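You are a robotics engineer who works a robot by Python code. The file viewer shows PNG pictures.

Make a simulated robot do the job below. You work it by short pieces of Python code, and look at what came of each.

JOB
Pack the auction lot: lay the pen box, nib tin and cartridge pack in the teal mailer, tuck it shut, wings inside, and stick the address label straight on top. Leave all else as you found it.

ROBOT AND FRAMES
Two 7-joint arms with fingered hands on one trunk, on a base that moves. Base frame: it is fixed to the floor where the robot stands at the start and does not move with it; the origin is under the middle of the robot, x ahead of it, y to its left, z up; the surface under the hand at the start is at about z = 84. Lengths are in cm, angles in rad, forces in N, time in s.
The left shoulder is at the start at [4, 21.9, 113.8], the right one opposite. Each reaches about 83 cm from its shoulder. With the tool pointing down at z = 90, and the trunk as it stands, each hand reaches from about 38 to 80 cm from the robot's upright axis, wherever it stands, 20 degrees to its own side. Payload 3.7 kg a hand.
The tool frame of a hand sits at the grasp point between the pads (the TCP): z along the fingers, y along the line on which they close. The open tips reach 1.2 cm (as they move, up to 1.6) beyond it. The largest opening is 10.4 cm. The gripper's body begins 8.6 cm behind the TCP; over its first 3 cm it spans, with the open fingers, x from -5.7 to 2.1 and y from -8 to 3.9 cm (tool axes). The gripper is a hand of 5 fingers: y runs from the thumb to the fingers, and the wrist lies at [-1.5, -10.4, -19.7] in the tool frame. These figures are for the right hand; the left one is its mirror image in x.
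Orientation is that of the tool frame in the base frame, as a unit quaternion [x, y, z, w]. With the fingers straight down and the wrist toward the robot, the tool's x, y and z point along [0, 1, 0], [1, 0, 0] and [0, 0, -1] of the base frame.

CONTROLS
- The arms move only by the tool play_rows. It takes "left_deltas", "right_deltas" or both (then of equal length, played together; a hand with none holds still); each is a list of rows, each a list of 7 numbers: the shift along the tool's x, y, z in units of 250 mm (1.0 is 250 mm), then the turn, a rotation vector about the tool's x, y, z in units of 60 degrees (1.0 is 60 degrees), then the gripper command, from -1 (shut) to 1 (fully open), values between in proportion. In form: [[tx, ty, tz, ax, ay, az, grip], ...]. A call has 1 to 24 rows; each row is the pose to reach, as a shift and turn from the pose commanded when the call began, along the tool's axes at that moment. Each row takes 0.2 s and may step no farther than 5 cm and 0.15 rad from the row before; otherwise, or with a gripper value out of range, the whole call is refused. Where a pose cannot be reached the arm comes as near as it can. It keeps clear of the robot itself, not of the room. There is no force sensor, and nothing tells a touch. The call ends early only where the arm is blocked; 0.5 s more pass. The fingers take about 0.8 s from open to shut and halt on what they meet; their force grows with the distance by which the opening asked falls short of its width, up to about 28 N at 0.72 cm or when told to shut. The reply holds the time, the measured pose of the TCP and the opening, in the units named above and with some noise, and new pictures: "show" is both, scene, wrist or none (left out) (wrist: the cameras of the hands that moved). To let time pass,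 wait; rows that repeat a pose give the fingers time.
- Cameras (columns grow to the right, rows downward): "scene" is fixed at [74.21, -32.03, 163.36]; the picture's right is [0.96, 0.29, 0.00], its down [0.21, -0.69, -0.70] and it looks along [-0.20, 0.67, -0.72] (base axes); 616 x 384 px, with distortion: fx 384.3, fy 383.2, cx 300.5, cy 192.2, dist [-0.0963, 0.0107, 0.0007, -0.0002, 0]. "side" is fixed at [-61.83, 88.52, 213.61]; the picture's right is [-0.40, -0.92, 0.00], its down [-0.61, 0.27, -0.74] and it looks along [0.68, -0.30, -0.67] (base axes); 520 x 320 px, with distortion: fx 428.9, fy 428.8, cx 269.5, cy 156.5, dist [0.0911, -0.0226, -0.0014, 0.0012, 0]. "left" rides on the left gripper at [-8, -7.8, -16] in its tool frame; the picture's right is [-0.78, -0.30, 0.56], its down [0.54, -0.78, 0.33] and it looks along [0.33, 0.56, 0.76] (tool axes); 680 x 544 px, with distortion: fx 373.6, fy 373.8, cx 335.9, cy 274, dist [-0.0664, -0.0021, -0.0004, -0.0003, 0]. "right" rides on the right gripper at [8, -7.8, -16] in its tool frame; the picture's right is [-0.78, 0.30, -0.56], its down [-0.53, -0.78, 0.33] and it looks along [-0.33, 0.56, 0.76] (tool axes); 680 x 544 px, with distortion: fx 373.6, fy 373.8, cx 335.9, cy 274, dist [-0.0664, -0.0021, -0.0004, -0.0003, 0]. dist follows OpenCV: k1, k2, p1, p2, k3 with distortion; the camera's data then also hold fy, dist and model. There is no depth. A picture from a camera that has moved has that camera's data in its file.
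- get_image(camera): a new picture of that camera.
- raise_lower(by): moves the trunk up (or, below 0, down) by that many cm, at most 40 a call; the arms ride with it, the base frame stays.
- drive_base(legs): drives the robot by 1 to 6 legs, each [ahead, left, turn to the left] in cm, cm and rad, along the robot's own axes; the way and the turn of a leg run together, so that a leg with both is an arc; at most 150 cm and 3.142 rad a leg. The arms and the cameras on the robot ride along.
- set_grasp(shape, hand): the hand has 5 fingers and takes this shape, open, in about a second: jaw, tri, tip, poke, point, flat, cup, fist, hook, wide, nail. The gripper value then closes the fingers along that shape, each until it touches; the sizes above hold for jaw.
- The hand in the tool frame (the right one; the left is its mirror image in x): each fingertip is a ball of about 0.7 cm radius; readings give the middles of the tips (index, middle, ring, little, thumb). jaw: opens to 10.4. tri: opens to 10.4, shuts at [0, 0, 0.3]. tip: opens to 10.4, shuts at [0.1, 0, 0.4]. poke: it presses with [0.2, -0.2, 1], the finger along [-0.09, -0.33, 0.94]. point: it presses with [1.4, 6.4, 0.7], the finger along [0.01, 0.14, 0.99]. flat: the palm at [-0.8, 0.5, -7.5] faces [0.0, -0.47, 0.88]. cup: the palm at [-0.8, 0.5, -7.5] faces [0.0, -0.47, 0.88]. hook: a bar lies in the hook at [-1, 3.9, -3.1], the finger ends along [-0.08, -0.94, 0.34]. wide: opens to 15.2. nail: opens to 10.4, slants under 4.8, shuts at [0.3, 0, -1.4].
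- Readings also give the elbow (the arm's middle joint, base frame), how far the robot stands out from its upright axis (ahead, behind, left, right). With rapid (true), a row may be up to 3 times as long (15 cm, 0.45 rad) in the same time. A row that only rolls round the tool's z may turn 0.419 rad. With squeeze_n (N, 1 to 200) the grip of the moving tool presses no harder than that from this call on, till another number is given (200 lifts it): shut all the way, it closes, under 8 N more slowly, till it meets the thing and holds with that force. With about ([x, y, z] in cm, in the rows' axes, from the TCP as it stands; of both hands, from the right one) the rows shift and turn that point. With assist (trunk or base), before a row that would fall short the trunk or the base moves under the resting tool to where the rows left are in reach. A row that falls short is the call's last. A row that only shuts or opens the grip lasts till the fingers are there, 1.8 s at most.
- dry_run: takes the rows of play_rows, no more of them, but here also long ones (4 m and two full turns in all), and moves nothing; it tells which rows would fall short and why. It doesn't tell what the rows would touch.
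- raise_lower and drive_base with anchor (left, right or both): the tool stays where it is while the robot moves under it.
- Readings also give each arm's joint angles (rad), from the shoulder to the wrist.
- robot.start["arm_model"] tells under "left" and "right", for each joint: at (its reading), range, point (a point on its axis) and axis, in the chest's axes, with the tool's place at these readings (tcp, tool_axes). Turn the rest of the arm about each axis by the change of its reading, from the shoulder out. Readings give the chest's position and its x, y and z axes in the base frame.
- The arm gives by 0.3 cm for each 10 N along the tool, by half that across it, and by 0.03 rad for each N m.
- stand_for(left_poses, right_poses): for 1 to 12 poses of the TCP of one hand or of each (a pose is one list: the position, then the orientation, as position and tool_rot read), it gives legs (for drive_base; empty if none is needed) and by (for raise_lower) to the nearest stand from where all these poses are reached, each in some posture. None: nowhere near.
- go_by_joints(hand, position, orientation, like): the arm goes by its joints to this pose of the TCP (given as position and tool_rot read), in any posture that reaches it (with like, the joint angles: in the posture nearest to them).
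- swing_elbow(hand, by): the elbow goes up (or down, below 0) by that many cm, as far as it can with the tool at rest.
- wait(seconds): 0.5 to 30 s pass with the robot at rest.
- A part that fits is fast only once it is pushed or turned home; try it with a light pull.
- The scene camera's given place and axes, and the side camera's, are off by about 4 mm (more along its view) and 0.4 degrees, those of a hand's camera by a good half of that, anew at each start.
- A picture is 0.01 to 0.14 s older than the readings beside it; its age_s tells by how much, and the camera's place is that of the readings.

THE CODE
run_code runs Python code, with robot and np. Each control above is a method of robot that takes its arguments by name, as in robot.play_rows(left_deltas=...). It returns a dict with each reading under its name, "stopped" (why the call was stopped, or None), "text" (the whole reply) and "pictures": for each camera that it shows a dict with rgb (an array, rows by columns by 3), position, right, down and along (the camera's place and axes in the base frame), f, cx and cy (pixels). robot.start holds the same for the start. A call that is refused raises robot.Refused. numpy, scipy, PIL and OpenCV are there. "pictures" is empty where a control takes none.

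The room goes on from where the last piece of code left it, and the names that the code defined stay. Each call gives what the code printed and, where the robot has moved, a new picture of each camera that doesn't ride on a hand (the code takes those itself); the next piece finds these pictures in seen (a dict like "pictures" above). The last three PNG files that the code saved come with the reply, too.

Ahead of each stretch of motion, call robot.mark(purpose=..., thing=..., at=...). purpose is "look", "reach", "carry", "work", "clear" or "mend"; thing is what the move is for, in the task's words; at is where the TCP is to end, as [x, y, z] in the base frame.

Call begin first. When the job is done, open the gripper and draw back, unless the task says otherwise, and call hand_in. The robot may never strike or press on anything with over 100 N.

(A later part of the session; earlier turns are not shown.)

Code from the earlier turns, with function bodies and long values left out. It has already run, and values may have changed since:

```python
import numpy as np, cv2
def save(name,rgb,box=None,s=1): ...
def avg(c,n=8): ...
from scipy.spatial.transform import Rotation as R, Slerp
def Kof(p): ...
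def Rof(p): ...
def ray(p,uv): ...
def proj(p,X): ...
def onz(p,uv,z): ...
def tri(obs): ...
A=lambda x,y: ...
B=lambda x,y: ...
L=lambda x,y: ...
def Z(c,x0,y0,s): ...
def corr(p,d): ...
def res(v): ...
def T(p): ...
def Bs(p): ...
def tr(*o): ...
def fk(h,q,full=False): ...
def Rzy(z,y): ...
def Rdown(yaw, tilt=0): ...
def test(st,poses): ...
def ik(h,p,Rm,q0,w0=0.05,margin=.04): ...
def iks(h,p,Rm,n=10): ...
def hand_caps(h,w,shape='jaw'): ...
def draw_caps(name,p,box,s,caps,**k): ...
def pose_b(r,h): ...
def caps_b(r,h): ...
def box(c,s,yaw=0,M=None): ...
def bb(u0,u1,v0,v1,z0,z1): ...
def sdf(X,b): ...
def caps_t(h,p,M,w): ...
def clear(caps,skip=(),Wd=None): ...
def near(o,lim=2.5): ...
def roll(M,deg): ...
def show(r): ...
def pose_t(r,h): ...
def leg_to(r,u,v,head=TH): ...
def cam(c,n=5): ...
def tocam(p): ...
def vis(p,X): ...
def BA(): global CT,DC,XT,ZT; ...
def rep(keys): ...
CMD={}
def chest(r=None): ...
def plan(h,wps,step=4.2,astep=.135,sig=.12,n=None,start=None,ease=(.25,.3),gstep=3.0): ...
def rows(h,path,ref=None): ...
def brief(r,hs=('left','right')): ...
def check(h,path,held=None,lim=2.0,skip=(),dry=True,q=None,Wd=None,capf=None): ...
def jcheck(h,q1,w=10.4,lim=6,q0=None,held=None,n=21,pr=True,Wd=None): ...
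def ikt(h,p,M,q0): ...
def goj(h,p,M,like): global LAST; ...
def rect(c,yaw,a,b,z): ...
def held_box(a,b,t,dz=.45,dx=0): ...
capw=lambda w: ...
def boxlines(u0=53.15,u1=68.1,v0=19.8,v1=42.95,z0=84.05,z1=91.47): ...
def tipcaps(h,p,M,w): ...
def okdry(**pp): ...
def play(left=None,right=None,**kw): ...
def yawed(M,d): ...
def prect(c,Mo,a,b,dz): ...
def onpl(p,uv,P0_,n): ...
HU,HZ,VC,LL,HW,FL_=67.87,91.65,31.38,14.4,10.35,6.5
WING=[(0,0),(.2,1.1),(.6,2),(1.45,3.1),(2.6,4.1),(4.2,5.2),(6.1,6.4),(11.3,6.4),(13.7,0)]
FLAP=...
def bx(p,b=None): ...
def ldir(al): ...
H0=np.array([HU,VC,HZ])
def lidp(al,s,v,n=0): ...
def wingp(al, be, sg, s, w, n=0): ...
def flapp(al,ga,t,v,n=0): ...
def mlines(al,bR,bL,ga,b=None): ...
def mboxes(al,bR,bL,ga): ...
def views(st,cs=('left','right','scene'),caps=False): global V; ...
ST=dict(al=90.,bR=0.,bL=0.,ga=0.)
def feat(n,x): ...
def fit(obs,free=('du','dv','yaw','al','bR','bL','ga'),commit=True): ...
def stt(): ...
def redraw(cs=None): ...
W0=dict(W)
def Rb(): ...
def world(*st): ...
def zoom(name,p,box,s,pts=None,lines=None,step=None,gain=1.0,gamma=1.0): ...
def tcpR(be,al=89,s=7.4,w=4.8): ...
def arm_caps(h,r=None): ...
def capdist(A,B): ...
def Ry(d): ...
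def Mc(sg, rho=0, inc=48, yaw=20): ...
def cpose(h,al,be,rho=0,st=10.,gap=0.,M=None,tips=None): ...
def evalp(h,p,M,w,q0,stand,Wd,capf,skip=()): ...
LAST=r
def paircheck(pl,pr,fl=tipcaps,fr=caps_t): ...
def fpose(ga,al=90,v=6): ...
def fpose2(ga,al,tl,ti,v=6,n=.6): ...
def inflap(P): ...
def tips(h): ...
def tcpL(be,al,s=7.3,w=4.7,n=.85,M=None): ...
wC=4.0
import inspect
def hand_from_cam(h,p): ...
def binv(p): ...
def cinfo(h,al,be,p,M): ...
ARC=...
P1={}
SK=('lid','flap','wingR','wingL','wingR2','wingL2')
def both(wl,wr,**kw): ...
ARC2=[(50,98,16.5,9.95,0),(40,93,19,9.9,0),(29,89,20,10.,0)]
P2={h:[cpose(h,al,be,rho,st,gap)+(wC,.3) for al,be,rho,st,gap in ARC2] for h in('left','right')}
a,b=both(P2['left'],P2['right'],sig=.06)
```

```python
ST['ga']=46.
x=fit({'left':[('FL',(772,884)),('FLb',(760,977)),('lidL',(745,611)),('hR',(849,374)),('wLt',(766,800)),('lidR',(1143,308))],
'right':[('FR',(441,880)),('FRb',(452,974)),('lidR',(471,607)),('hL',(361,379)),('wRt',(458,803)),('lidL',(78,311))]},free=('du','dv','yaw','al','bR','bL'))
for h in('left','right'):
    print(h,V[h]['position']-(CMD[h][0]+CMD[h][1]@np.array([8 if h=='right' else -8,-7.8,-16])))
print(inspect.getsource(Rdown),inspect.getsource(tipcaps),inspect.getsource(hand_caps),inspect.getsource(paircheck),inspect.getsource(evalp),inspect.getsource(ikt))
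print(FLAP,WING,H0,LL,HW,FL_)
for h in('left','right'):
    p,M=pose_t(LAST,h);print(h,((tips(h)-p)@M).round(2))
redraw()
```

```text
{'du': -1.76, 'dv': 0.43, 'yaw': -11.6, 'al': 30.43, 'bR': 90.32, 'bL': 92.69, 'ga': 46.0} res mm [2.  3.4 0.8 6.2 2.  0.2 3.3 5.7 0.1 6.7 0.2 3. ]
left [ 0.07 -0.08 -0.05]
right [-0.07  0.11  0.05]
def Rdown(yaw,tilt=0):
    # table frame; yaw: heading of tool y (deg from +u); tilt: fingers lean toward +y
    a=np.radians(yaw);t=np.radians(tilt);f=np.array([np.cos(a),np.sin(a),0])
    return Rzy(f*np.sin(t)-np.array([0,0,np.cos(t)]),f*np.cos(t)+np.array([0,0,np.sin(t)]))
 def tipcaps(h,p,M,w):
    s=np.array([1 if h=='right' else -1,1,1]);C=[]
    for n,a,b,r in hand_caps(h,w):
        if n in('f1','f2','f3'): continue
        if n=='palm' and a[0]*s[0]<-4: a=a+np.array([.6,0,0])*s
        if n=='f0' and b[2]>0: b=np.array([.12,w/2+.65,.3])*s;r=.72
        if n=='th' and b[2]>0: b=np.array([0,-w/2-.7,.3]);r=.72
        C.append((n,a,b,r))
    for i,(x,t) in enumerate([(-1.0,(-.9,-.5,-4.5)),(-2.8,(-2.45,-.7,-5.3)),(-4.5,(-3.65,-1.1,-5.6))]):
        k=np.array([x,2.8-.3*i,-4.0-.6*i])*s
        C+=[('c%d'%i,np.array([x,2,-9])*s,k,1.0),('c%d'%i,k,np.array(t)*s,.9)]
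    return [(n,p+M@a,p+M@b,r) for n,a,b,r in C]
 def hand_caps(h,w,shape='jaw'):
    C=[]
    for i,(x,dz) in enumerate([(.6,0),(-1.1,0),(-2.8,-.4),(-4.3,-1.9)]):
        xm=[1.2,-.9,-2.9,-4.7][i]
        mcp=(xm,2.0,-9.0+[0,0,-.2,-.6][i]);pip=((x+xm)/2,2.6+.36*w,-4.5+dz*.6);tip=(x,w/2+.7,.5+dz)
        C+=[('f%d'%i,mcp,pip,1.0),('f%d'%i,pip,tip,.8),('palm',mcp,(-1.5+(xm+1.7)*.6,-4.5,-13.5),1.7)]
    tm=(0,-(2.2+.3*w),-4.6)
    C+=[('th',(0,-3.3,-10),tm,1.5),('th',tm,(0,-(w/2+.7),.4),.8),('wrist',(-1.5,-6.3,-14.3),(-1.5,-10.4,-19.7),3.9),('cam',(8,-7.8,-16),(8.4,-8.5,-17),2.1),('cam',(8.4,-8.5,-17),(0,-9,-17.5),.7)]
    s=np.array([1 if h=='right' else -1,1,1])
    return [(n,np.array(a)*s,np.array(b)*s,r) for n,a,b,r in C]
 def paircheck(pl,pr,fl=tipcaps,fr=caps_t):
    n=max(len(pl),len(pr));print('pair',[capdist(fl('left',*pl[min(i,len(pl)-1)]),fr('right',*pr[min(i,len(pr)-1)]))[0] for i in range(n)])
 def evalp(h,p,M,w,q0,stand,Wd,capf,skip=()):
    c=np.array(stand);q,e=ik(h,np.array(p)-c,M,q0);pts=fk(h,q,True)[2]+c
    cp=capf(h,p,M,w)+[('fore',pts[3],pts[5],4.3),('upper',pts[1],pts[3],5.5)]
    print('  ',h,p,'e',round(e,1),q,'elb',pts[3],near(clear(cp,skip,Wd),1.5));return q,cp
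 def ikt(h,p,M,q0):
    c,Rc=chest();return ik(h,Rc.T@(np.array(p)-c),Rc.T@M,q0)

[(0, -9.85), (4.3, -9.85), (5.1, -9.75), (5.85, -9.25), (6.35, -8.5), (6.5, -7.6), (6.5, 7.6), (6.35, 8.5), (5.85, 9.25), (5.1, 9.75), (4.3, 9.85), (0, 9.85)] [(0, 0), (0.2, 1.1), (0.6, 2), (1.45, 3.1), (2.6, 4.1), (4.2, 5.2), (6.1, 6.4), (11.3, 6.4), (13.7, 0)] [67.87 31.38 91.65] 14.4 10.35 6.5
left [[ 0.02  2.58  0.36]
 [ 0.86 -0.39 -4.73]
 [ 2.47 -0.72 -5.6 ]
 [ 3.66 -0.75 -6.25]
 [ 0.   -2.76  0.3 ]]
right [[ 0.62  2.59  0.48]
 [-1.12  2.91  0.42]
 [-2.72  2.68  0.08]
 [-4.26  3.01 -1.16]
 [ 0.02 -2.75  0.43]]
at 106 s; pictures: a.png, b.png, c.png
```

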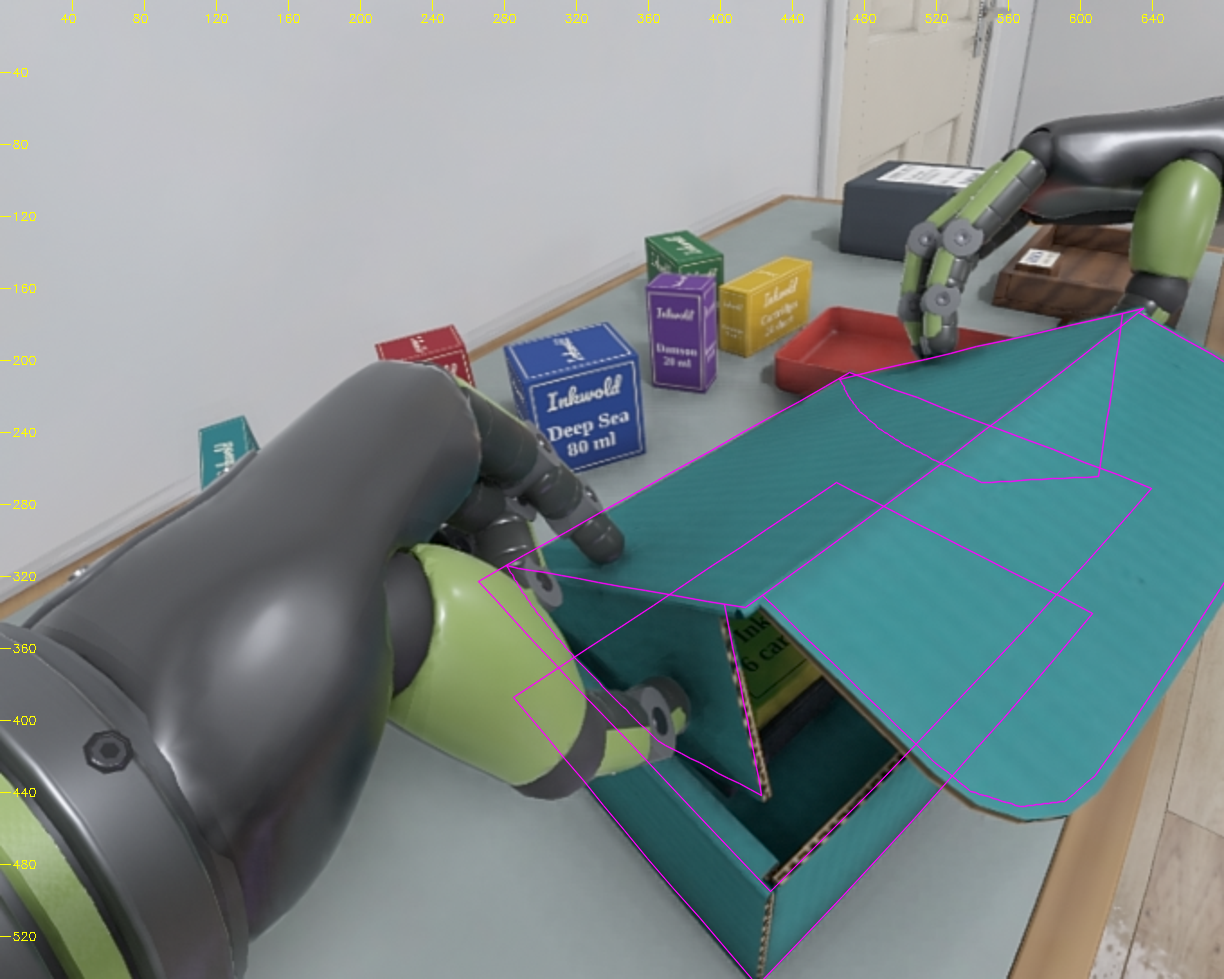

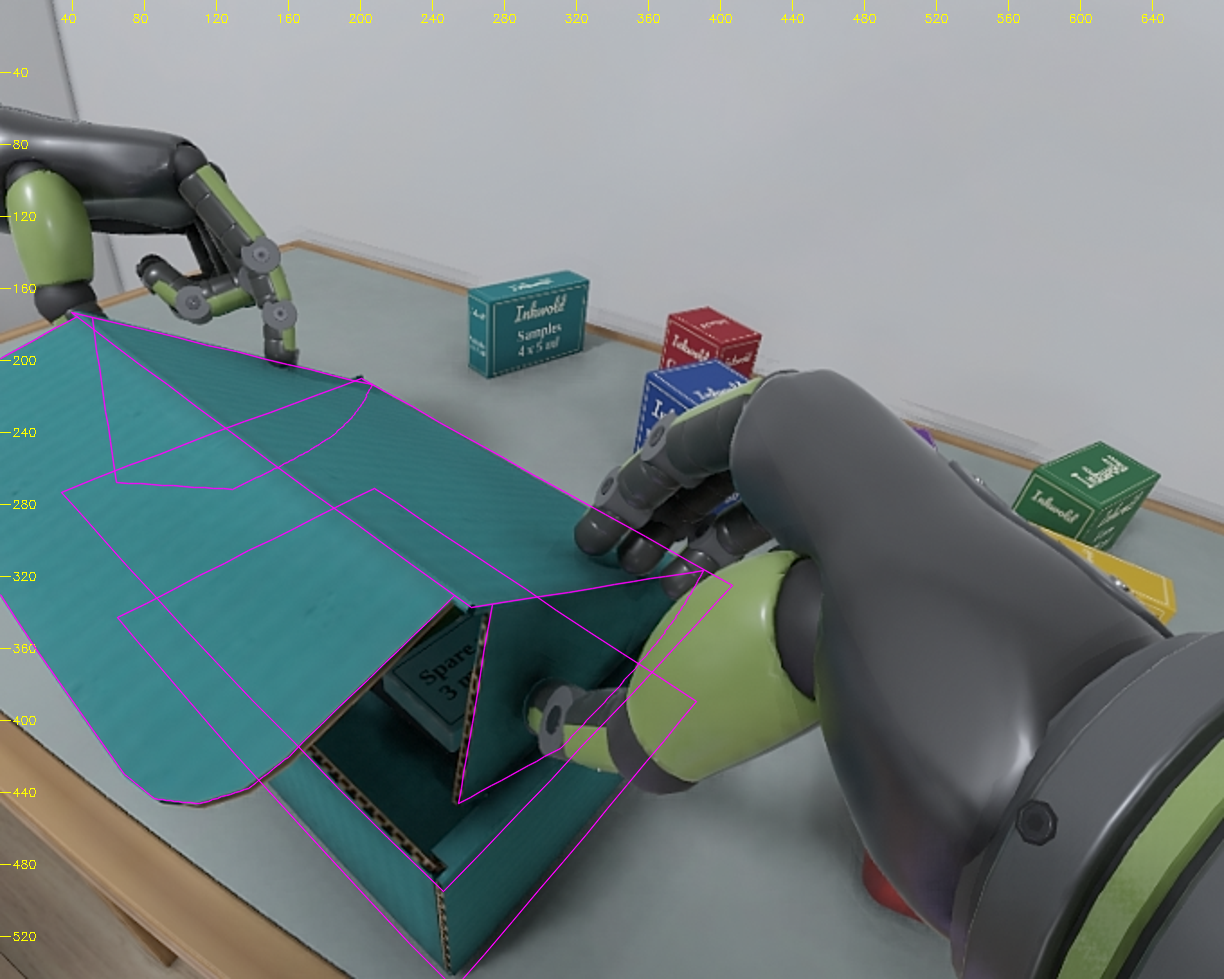

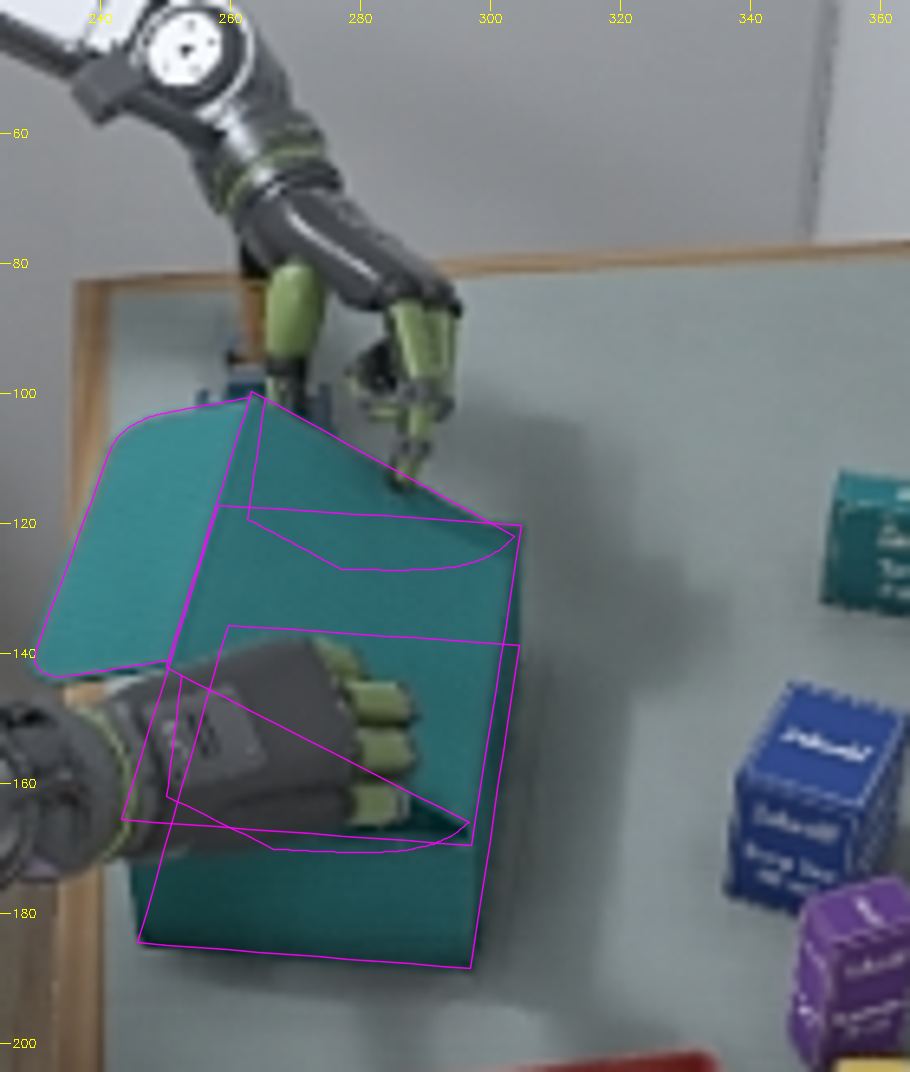

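```python
VV={c:cam(c,8) for c in('left','right')}
def gridl(z,us,vs): return [bx([(u,vs[0],z),(u,vs[-1],z)]) for u in us]+[bx([(us[0],v,z),(us[-1],v,z)]) for v in vs]
zoom('a.png',VV['left'],(380,400,540,544),7,gamma=.7,step=20,lines=[bx([(53.15,33,91.47),(53.15,42.95,91.47),(60,42.95,91.47)]),bx([(53.15,42.95,91.47),(53.15,42.95,84.05)])])
zoom('b.png',VV['right'],(140,400,300,544),7,gamma=.7,step=20,lines=[bx([(53.15,30,91.47),(53.15,19.8,91.47),(60,19.8,91.47)]),bx([(53.15,19.8,91.47),(53.15,19.8,84.05)])])
```

```text
at 106 s; pictures: a.png, b.png
```

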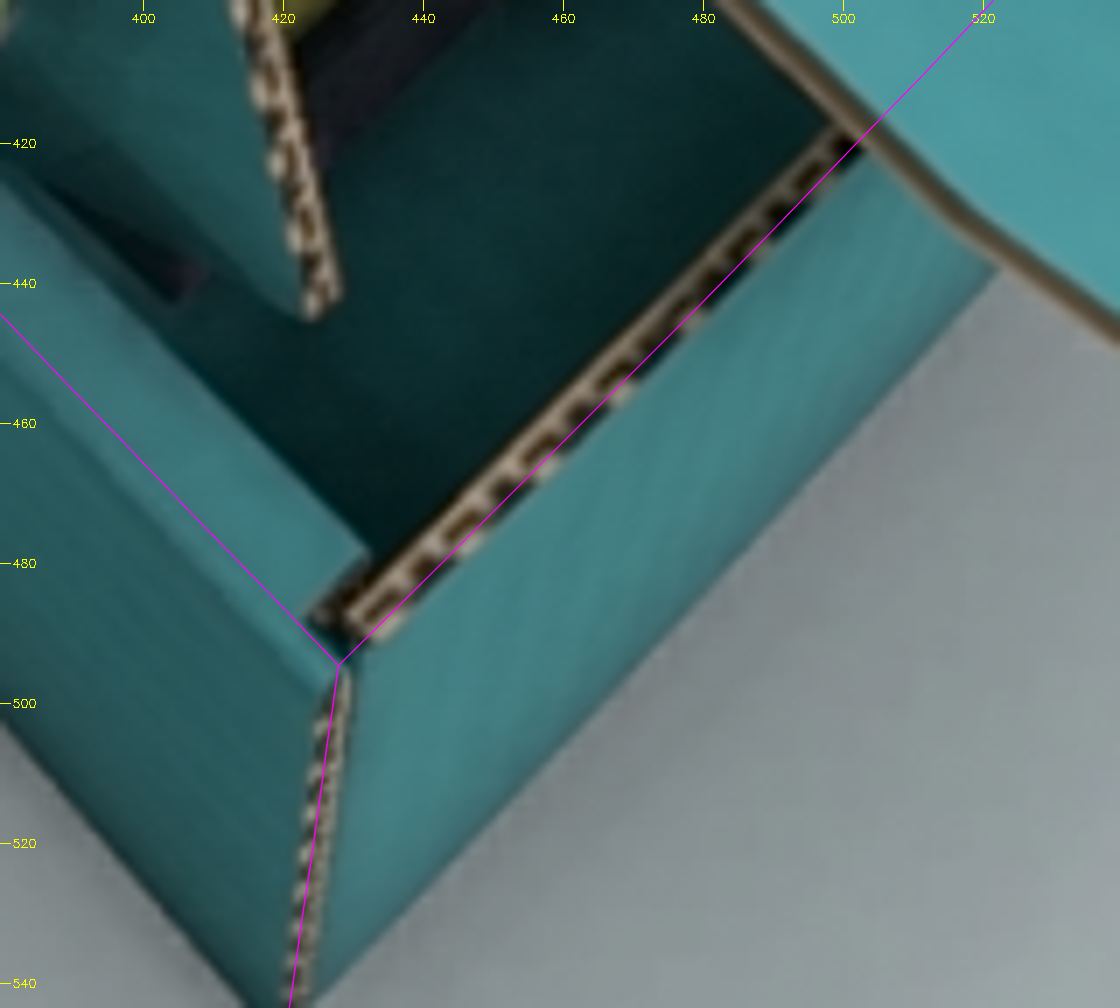

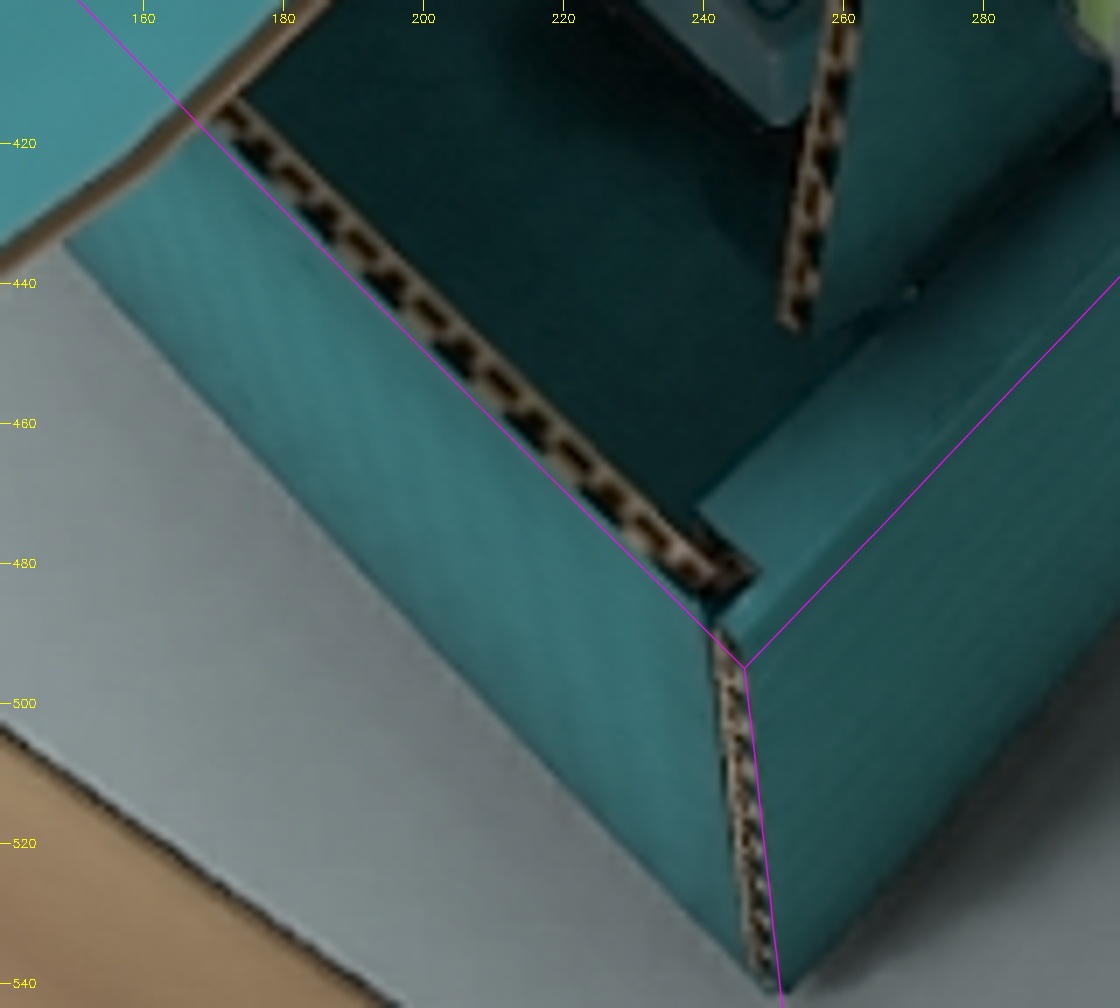

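```python
def tpose(al,ga,t,s,v=0.,lean=0.,rt=.8,ri=.8,dv=0.):
    # left thumb on the flap (t), index on the lid (s); lean: hand rolled about its pinch line; dv: index is that far to the right of the thumb
    Tq=bx(flapp(al,ga,t,v+dv/2,rt));I=bx(lidp(al,s,v-dv/2,ri));y=I-Tq;d=np.linalg.norm(y);y/=d;w=d-1.32
    x=Rb()@np.array([0,1.,0]);x=x-(x@y)*y;x/=np.linalg.norm(x);M=np.array([x,y,np.cross(x,y)]).T@R.from_euler('y',lean,degrees=True).as_matrix()
    return Tq-M@np.array([0,-w/2-.72,.3]),M,w
qL=np.array(LAST['left_joint angles']);qR=np.array(LAST['right_joint angles']);c0=chest()[0]
for lean in(0,15,-15):
  print('lean',lean);q=qL
  for al,ga,t,s in[(31,48,4,11.8),(31,80,4,11.8),(30,110,4,11.8),(20,104,3.8,11.8)]:
    p,M,w=tpose(al,ga,t,s,0,lean);print(al,ga,'w %.1f tilt %.0f z'%(w,np.degrees(np.arcsin(M[2,1]))),M[:,2],end='')
    q,cp=evalp('left',p,M,w,q,c0,world(al,88,88,ga),tipcaps)
print('backstop')
for tilt in(0,15,25):
  for ln in (0,15):
    M=Rb()@Ry(-ln)@Rdown(90,tilt);p=bx((68.9,VC-1,90.2));q,cp=evalp('right',p,M,8,qR,c0,world(30,88,88,60),caps_t)
```

```text
lean 0
31 48 w 5.4 tilt -2 z [-0.04  0.01 -1.  ]   left [53.25 32.96 98.84] e 0.0 [ 1.45  0.47 -1.46  2.02  0.91 -1.52  1.33] elb [ 41.31  65.49 116.34] {'flap': (-0.1, 'th'), 'lid': (-0.0, 'f0')}
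31 80 w 4.8 tilt 17 z [ 0.29 -0.06 -0.95]   left [53.55 32.9  97.8 ] e 0.0 [ 1.36  0.52 -1.58  2.22  0.4  -1.52  1.51] elb [ 40.2   66.85 113.38] {'flap': (-0.1, 'th'), 'lid': (-0.0, 'f0')}
30 110 w 3.9 tilt 38 z [ 0.6  -0.12 -0.79]   left [54.19 32.77 96.92] e 0.0 [ 1.23  0.52 -1.77  2.26 -0.19 -1.56  1.66] elb [ 39.    67.12 109.73] {'flap': (-0.1, 'th'), 'lid': (-0.0, 'f0')}
20 104 w 4.0 tilt 42 z [ 0.66 -0.14 -0.74]   left [53.3  32.95 94.92] e 0.0 [ 1.16  0.52 -1.86  2.24 -0.39 -1.58  1.72] elb [ 38.24  67.04 107.75] {'flap': (-0.1, 'th'), 'lid': (-0.0, 'f0'), 'front': (0.7, 'th')}
lean 15
31 48 w 5.4 tilt -2 z [ 0.02  0.26 -0.97]   left [53.23 32.89 98.82] e 0.0 [ 1.59  0.31 -1.62  1.95  0.93 -1.67  1.33] elb [ 43.12  60.58 119.94] {'lid': (-0.1, 'f0'), 'flap': (-0.1, 'th')}
31 80 w 4.8 tilt 17 z [ 0.34  0.2  -0.92]   left [53.54 32.82 97.79] e 0.0 [ 1.54  0.31 -1.76  2.14  0.5  -1.74  1.58] elb [ 43.04  60.8  118.05] {'lid': (-0.1, 'f0'), 'flap': (-0.1, 'th')}
30 110 w 3.9 tilt 38 z [ 0.63  0.13 -0.76]   left [54.18 32.69 96.91] e 0.0 [ 1.47  0.26 -2.    2.17  0.04 -1.89  1.79] elb [ 43.2   59.2  115.57] {'flap': (-0.1, 'th'), 'lid': (-0.0, 'f0')}
20 104 w 4.0 tilt 42 z [ 0.69  0.12 -0.71]   left [53.29 32.87 94.91] e 0.0 [ 1.41  0.22 -2.09  2.15 -0.11 -1.95  1.85] elb [ 43.06  58.26 113.59] {'flap': (-0.1, 'th'), 'lid': (-0.0, 'f0'), 'front': (0.7, 'th')}
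lean -15
31 48 w 5.4 tilt -2 z [-0.09 -0.25 -0.97]   left [53.26 33.04 98.82] e 0.0 [ 1.36  0.62 -1.39  2.07  0.94 -1.28  1.35] elb [ 38.68  69.85 114.3 ] {'flap': (-0.1, 'th'), 'lid': (-0.0, 'f0')}
31 80 w 4.8 tilt 17 z [ 0.23 -0.31 -0.92]   left [53.57 32.98 97.79] e 0.0 [ 1.19  0.69 -1.43  2.25  0.39 -1.22  1.5 ] elb [ 36.31  71.6  110.29] {'flap': (-0.1, 'th'), 'lid': (-0.0, 'f0')}
30 110 w 3.9 tilt 38 z [ 0.53 -0.37 -0.76]   left [54.21 32.84 96.91] e 0.0 [ 0.98  0.72 -1.5   2.27 -0.27 -1.13  1.63] elb [ 33.18  72.4  105.54] {'flap': (-0.1, 'th'), 'lid': (-0.0, 'f0')}
20 104 w 4.0 tilt 42 z [ 0.58 -0.38 -0.71]   left [53.32 33.03 94.91] e 0.0 [ 0.88  0.73 -1.54  2.24 -0.5  -1.1   1.71] elb [ 31.52  72.63 103.59] {'flap': (-0.1, 'th'), 'lid': (-0.0, 'f0'), 'front': (0.7, 'th')}
backstop
   right [66.77 29.16 90.2 ] e 0.0 [ 1.16  0.24 -1.04  1.    1.46 -1.22 -0.81] elb [ 41.29   3.17 107.78] {'back': (-0.7, 'f0'), 'lid': (-0.4, 'f0')}
   right [66.77 29.16 90.2 ] e 0.0 [ 1.13  0.37 -1.16  1.31  1.27 -1.01 -0.66] elb [ 40.03  -0.63 107.28] {'back': (-1.0, 'f0'), 'lid': (-0.8, 'f0')}
   right [66.77 29.16 90.2 ] e 0.0 [ 1.13  0.38 -1.15  1.06  1.83 -0.98 -1.  ] elb [ 39.93  -0.95 107.31] {'back': (-0.6, 'f0'), 'lid': (-0.5, 'f0')}
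   right [66.77 29.16 90.2 ] e 0.0 [ 1.04  0.46 -1.11  1.32  1.55 -0.81 -0.95] elb [ 37.99  -3.36 105.39] {'back': (-0.8, 'f0'), 'lid': (-0.8, 'f0')}
   right [66.77 29.16 90.2 ] e 0.0 [ 1.46  0.43 -1.95  1.06 -0.15  0.68  1.5 ] elb [ 41.59  -2.51 115.27] {'back': (-0.5, 'f0'), 'lid': (-0.4, 'f0')}
   right [66.77 29.16 90.2 ] e 0.0 [ 1.49  0.51 -1.98  1.27 -0.09  0.42  1.22] elb [ 40.73  -4.72 116.16] {'back': (-0.8, 'f0'), 'lid': (-0.8, 'th')}
at 106 s; pictures: none, as the robot has not moved
```

```python
am=robot.start['arm_model']
for h in('left','right'):
    print(h,[np.round(j['range'],2).tolist() for j in (am[h]['joints'] if isinstance(am[h],dict) and 'joints' in am[h] else am[h])])
print(qL,qR)
for h in('left','right'): print(h,(Rb().T@CMD[h][1]).round(2),binv(CMD[h][0]))
```

```text
Traceback (most recent call last):
  File "code71", line 3, in <module>
    print(h,[np.round(j['range'],2).tolist() for j in (am[h]['joints'] if isinstance(am[h],dict) and 'joints' in am[h] else am[h])])
                      ~^^^^^^^^^
TypeError: string indices must be integers, not 'str'
at 106 s; pictures: none, as the robot has not moved
```

```python
print({k:v for k,v in am['left'].items() if k in('range','at')});print({k:v for k,v in am['right'].items() if k in('range',)})
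print(qL,qR)
for h in('left','right'): print(h,(Rb().T@CMD[h][1]).round(2),binv(CMD[h][0]))
```

```text
{'at': [-0.26162, 1.1219, 1.0184, 2.22495, 1.38928, -1.78146, 0.26267], 'range': [[-1.15192, 2.96706], [-0.40143, 2.56563], [-2.56563, 2.56563], [0.03491, 2.51327], [-2.86234, 2.86234], [-2.00713, 2.00713], [-3.00197, 3.00197]]}
{'range': [[-1.15192, 2.96706], [-0.40143, 2.56563], [-2.56563, 2.56563], [0.03491, 2.51327], [-2.86234, 2.86234], [-2.00713, 2.00713], [-3.00197, 3.00197]]}
[ 1.12  0.92 -1.36  1.62  2.16 -0.51 -0.35] [ 0.67  0.99 -0.96  2.11  0.63 -0.56  1.15]
left [[ 0.47  0.88  0.04]
 [ 0.7  -0.34 -0.63]
 [-0.54  0.32 -0.78]] [60.14 41.84 95.06]
right [[-0.47  0.88  0.04]
 [ 0.7   0.34  0.63]
 [ 0.54  0.32 -0.78]] [60.03 20.82 94.97]
at 106 s; pictures: none, as the robot has not moved
```

```python
ST.update(al=30.4,bR=88.,bL=88.,ga=47.);LEAN=-15
pA,MA,wA=tpose(29.8,51,4,11.8,0.3,LEAN)
p0,M0=CMD['left'];pU,MU,wU=tpose(31,46,4,11.8,.3,LEAN)
sl=lambda A,B,f:Slerp([0,1],R.from_matrix([A,B]))(f).as_matrix()
plA=plan('left',[(p0+Rb()@[0,.9,1.6],M0,4.2,.6),(p0+Rb()@[-1.5,.6,6.4],sl(M0,MU,.3),4.8),(pU+Rb()@[.8,3.5,3.4],sl(M0,MU,.75),5.3),(pU+[0,0,1.6],MU,wU),(pA,MA,wA,.35)],sig=.05)
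p0r,M0r=CMD['right'];Rz_=R.from_euler('z',6,degrees=True).as_matrix();pv=p0r+M0r@np.array([0,2.7,.4])
prA=plan('right',[(pv+Rz_@(p0r-pv),Rz_@M0r,4.,.5)],n=3)
Wd=world();check('left',plA,lim=2.5,Wd=Wd,capf=tipcaps);paircheck(plA,prA)
for p,M,w in plA: print(binv(p),round(w,1),near(clear(tipcaps('left',p,M,w),(),Wd),1.5))
MB=Rb()@Ry(4)@Rdown(87,10);wB=8.
ix=np.array([.6,wB/2+.65,.4]);th=np.array([0,-wB/2-.75,.3]);print('offsets',Rb().T@MB@ix,Rb().T@MB@th)
```

```text
left 9 rows; ik err 0.0 q end [ 1.52  0.65 -1.6   2.11  0.9  -1.14  1.48] elbow [ 38.47  70.74 118.07] 
   near {'flap': (-0.5, 'th', 8), 'lid': (-0.1, 'f0', 8), 'wingL': (0.3, 'th', 0), 'wingL2': (0.3, 'th', 0), 'visepen': (2.3, 'wrist', 0)}
   dry: every row is in reach
pair [17.1, 17.7, 17.8, 15.5, 13.0, 10.4, 9.1, 8.8, 8.8]
[60.11 42.22 95.82] 4.1 {'wingL': (0.3, 'th'), 'wingL2': (0.3, 'th'), 'lid': (0.6, 'f0')}
[59.6  42.62 98.36] 4.4 {'wingL2': (0.7, 'th'), 'wingL': (0.9, 'th'), 'lid': (1.0, 'th')}
[ 58.54  41.94 101.12] 4.8 {'lid': (0.8, 'th'), 'flap': (1.1, 'th')}
[ 57.26  39.08 101.85] 5.0 {}
[ 55.98  35.88 102.09] 5.2 {}
[ 55.17  33.   101.1 ] 5.4 {}
[54.84 31.78 99.73] 5.4 {'lid': (0.9, 'f0'), 'flap': (0.9, 'th')}
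[54.77 31.76 98.77] 5.4 {'flap': (-0.2, 'th'), 'lid': (0.1, 'f0')}
[54.75 31.76 98.45] 5.4 {'flap': (-0.5, 'th'), 'lid': (-0.1, 'f0')}
offsets [-0.33  4.67  0.44] [-0.32 -4.62 -1.1 ]
at 106 s; pictures: scene, side
```

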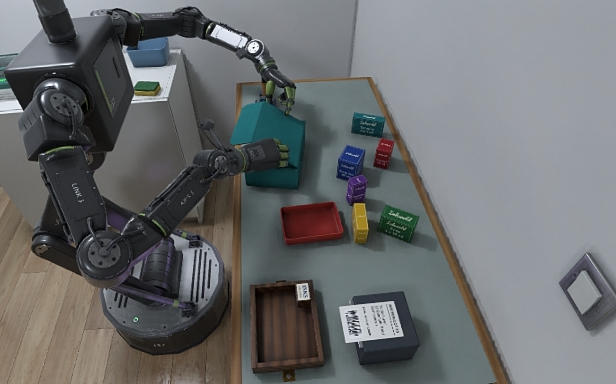

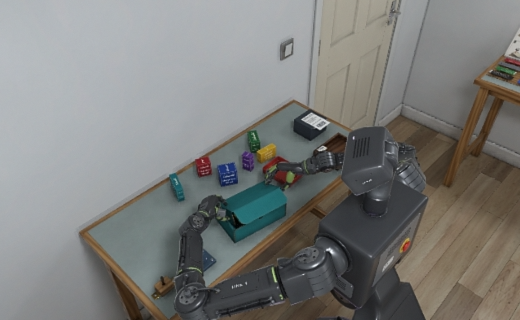

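```python
plA=plan('left',[(p0+Rb()@[0,1.3,1.4],M0,4.2,.6),(p0+Rb()@[-1.5,1.2,6.6],sl(M0,MU,.3),4.8),(pU+Rb()@[.8,3.8,3.4],sl(M0,MU,.75),5.3),(pU+[0,0,1.6],MU,wU),(pA,MA,wA,.35)],sig=.05)
print([near(clear(tipcaps('left',p,M,w),(),Wd),1.5) for p,M,w in plA[:4]])
robot.mark(purpose='reach',thing='tuck flap of the teal mailer',at=Bs(pA).tolist())
r=play(left=plA,right=prA)
ST.update(al=30.,ga=50.)
views(stt())
```

```text
[{'wingL': (0.4, 'th'), 'wingL2': (0.4, 'th'), 'lid': (0.5, 'f0')}, {'wingL2': (1.2, 'th'), 'wingL': (1.3, 'th')}, {'lid': (1.2, 'th')}, {}]
t 109.0 stopped: None
left [53.14 33.29 98.37] err [-0.04 -0.07 -0.08] rot err [0.12 0.2  0.12] w 5.39 elbow [ 38.55  70.52 121.47] q [1.663, 0.632, -1.758, 2.11, 0.923, -1.056, 1.574]
   tips [[56.44, 32.52, 98.16], [53.12, 35.39, 102.71], [53.15, 37.2, 103.14], [53.38, 38.49, 103.46], [49.62, 33.86, 98.08]]
right [56.11 21.19 95.  ] err [-0.13 -0.13  0.03] rot err [-0.04 -0.45 -0.17] w 4.02 elbow [ 25.75 -16.56 107.71] q [0.806, 1.035, -1.107, 2.042, 0.859, -0.429, 0.956]
   tips [[58.41, 22.62, 95.88], [59.09, 21.29, 95.0], [59.64, 19.88, 94.35], [60.42, 18.05, 94.6], [53.58, 20.7, 93.82]]
at 109 s; pictures: scene, side, a.png, b.png, c.png
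```

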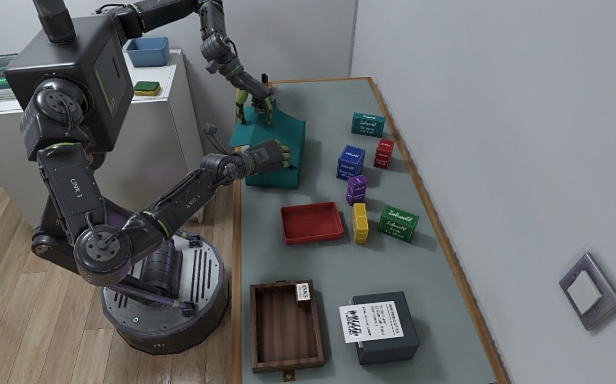

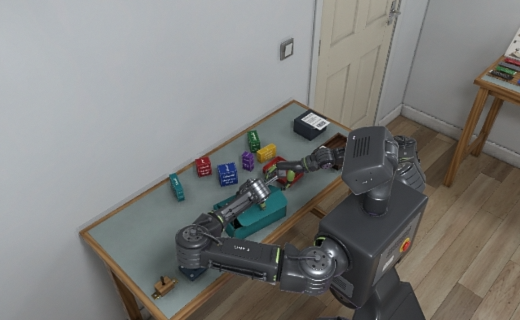

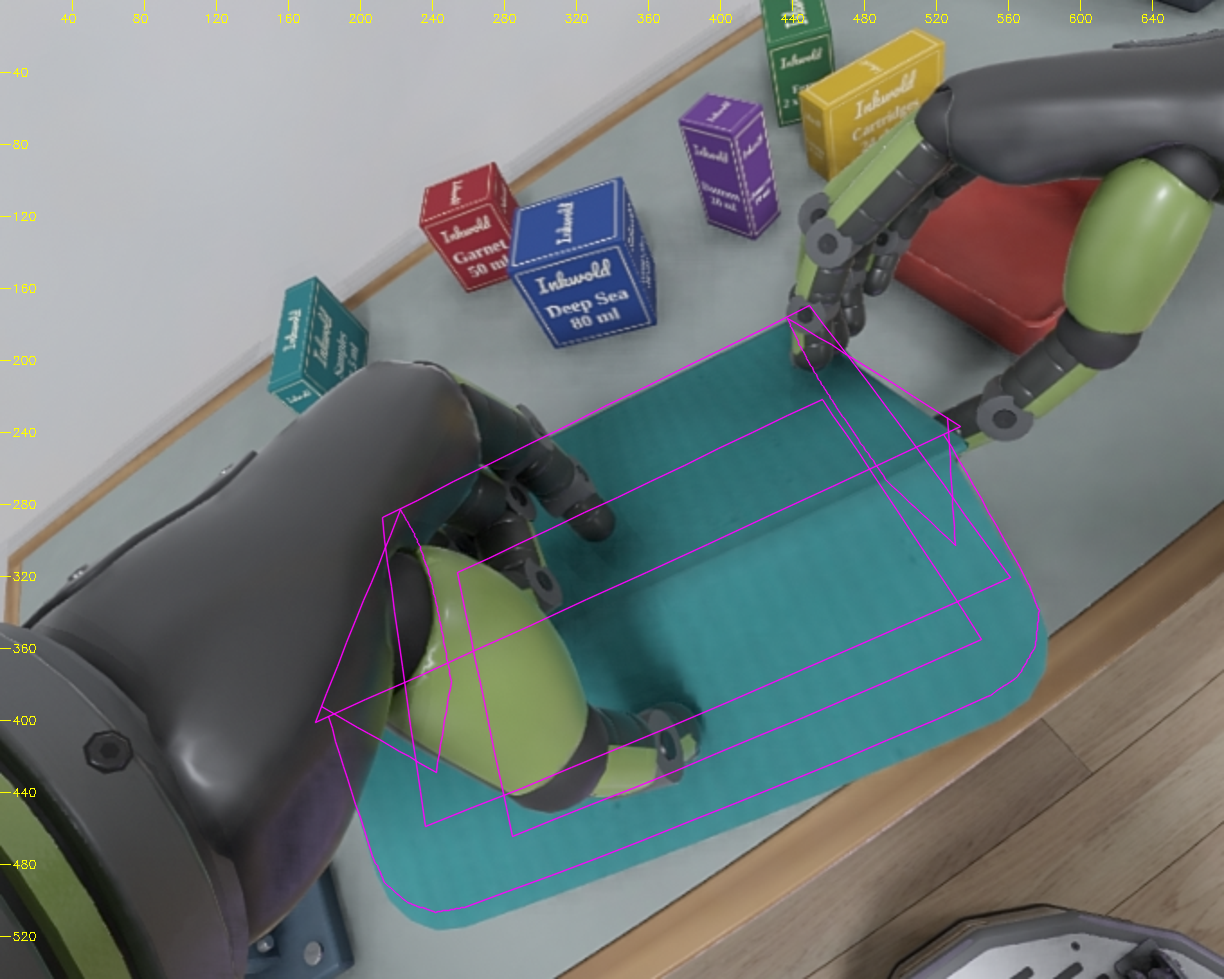

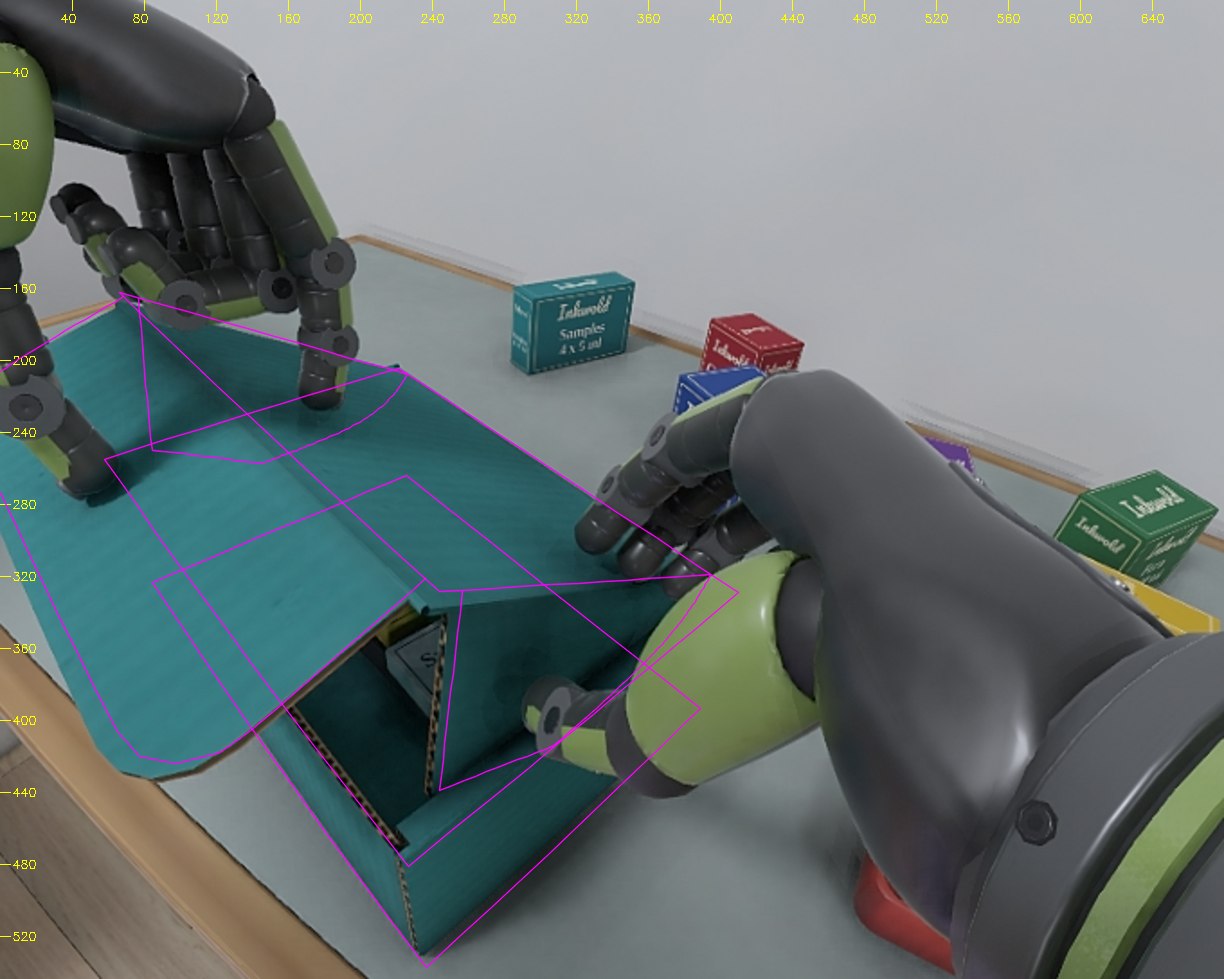

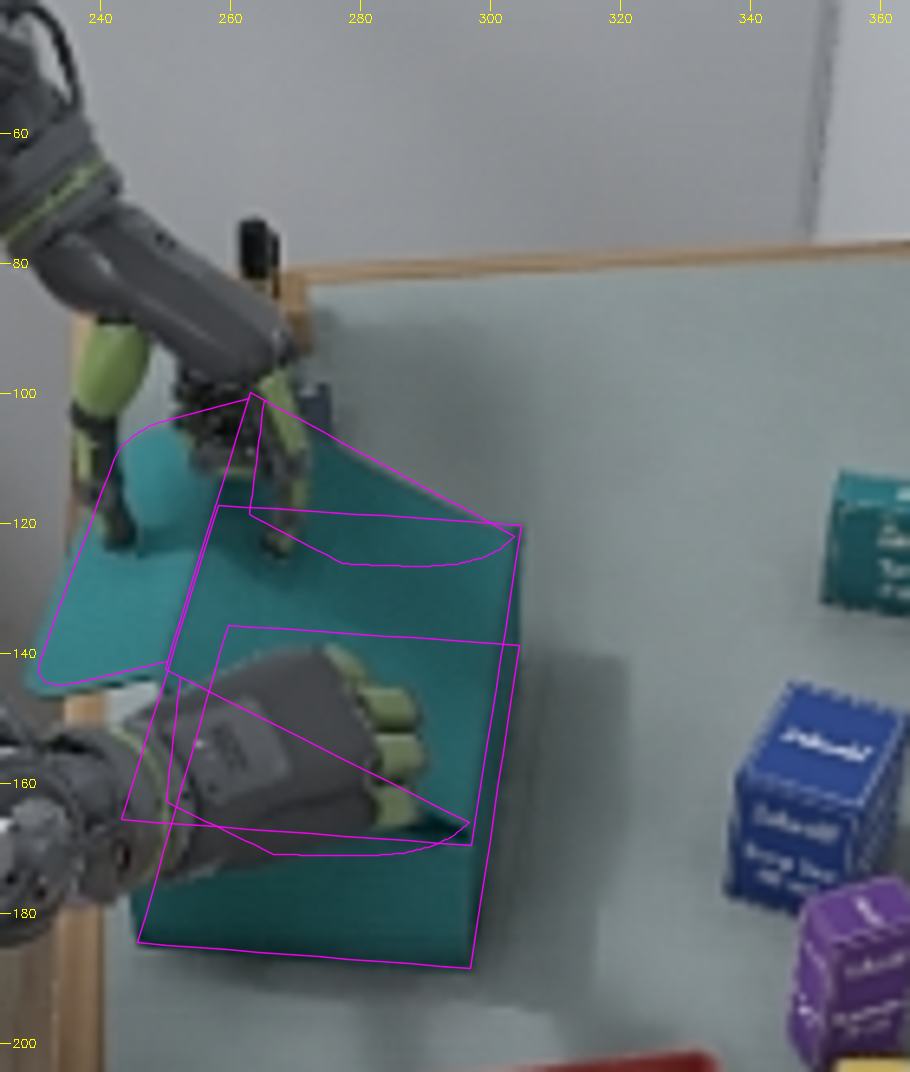

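```python
x=fit({'left':[('lidR',(963,445))],
'right':[(('p',53.2,20.0,91.47),(400,849)),('lidR',(427,613)),('hL',(397,368)),('wRt',(429,794)),('lidL',(122,300))]},free=('du','dv','al','bR'),commit=False)
for h in('left','right'):
    print(h,V[h]['position']-(CMD[h][0]+CMD[h][1]@np.array([8 if h=='right' else -8,-7.8,-16])))
tl=tips('left');print(binv(tl[0]),binv(tl[4]))
for al,ga in[(28,45),(28,48),(27,45)]:
    e,ni=ldir(al);g=np.radians(ga);no=np.sin(g)*e-np.cos(g)*ni
    print(al,ga,'index off',-(binv(tl[0])-H0)@ni,'thumb off',(binv(tl[4])-lidp(al,LL,0))@no)
ST.update(al=x['al'],ga=45.);redraw()
```

```text
{'du': -1.78, 'dv': 0.6, 'yaw': -11.6, 'al': 28.16, 'bR': 89.12, 'bL': 88.0, 'ga': 50.0} res mm [1.2 1.8 1.6 5.  1.2 4.5]
left [ 0.11 -0.02 -0.14]
right [-0.1   0.05  0.03]
[58.1  31.59 98.16] [51.16 31.53 98.08]
28 45 index off 1.1596955479770568 thumb off 0.850131028259835
28 48 index off 1.1596955479770568 thumb off 1.0542993406244552
27 45 index off 1.363305915350762 thumb off 1.0946292950790484
at 109 s; pictures: a.png, b.png, c.png
```

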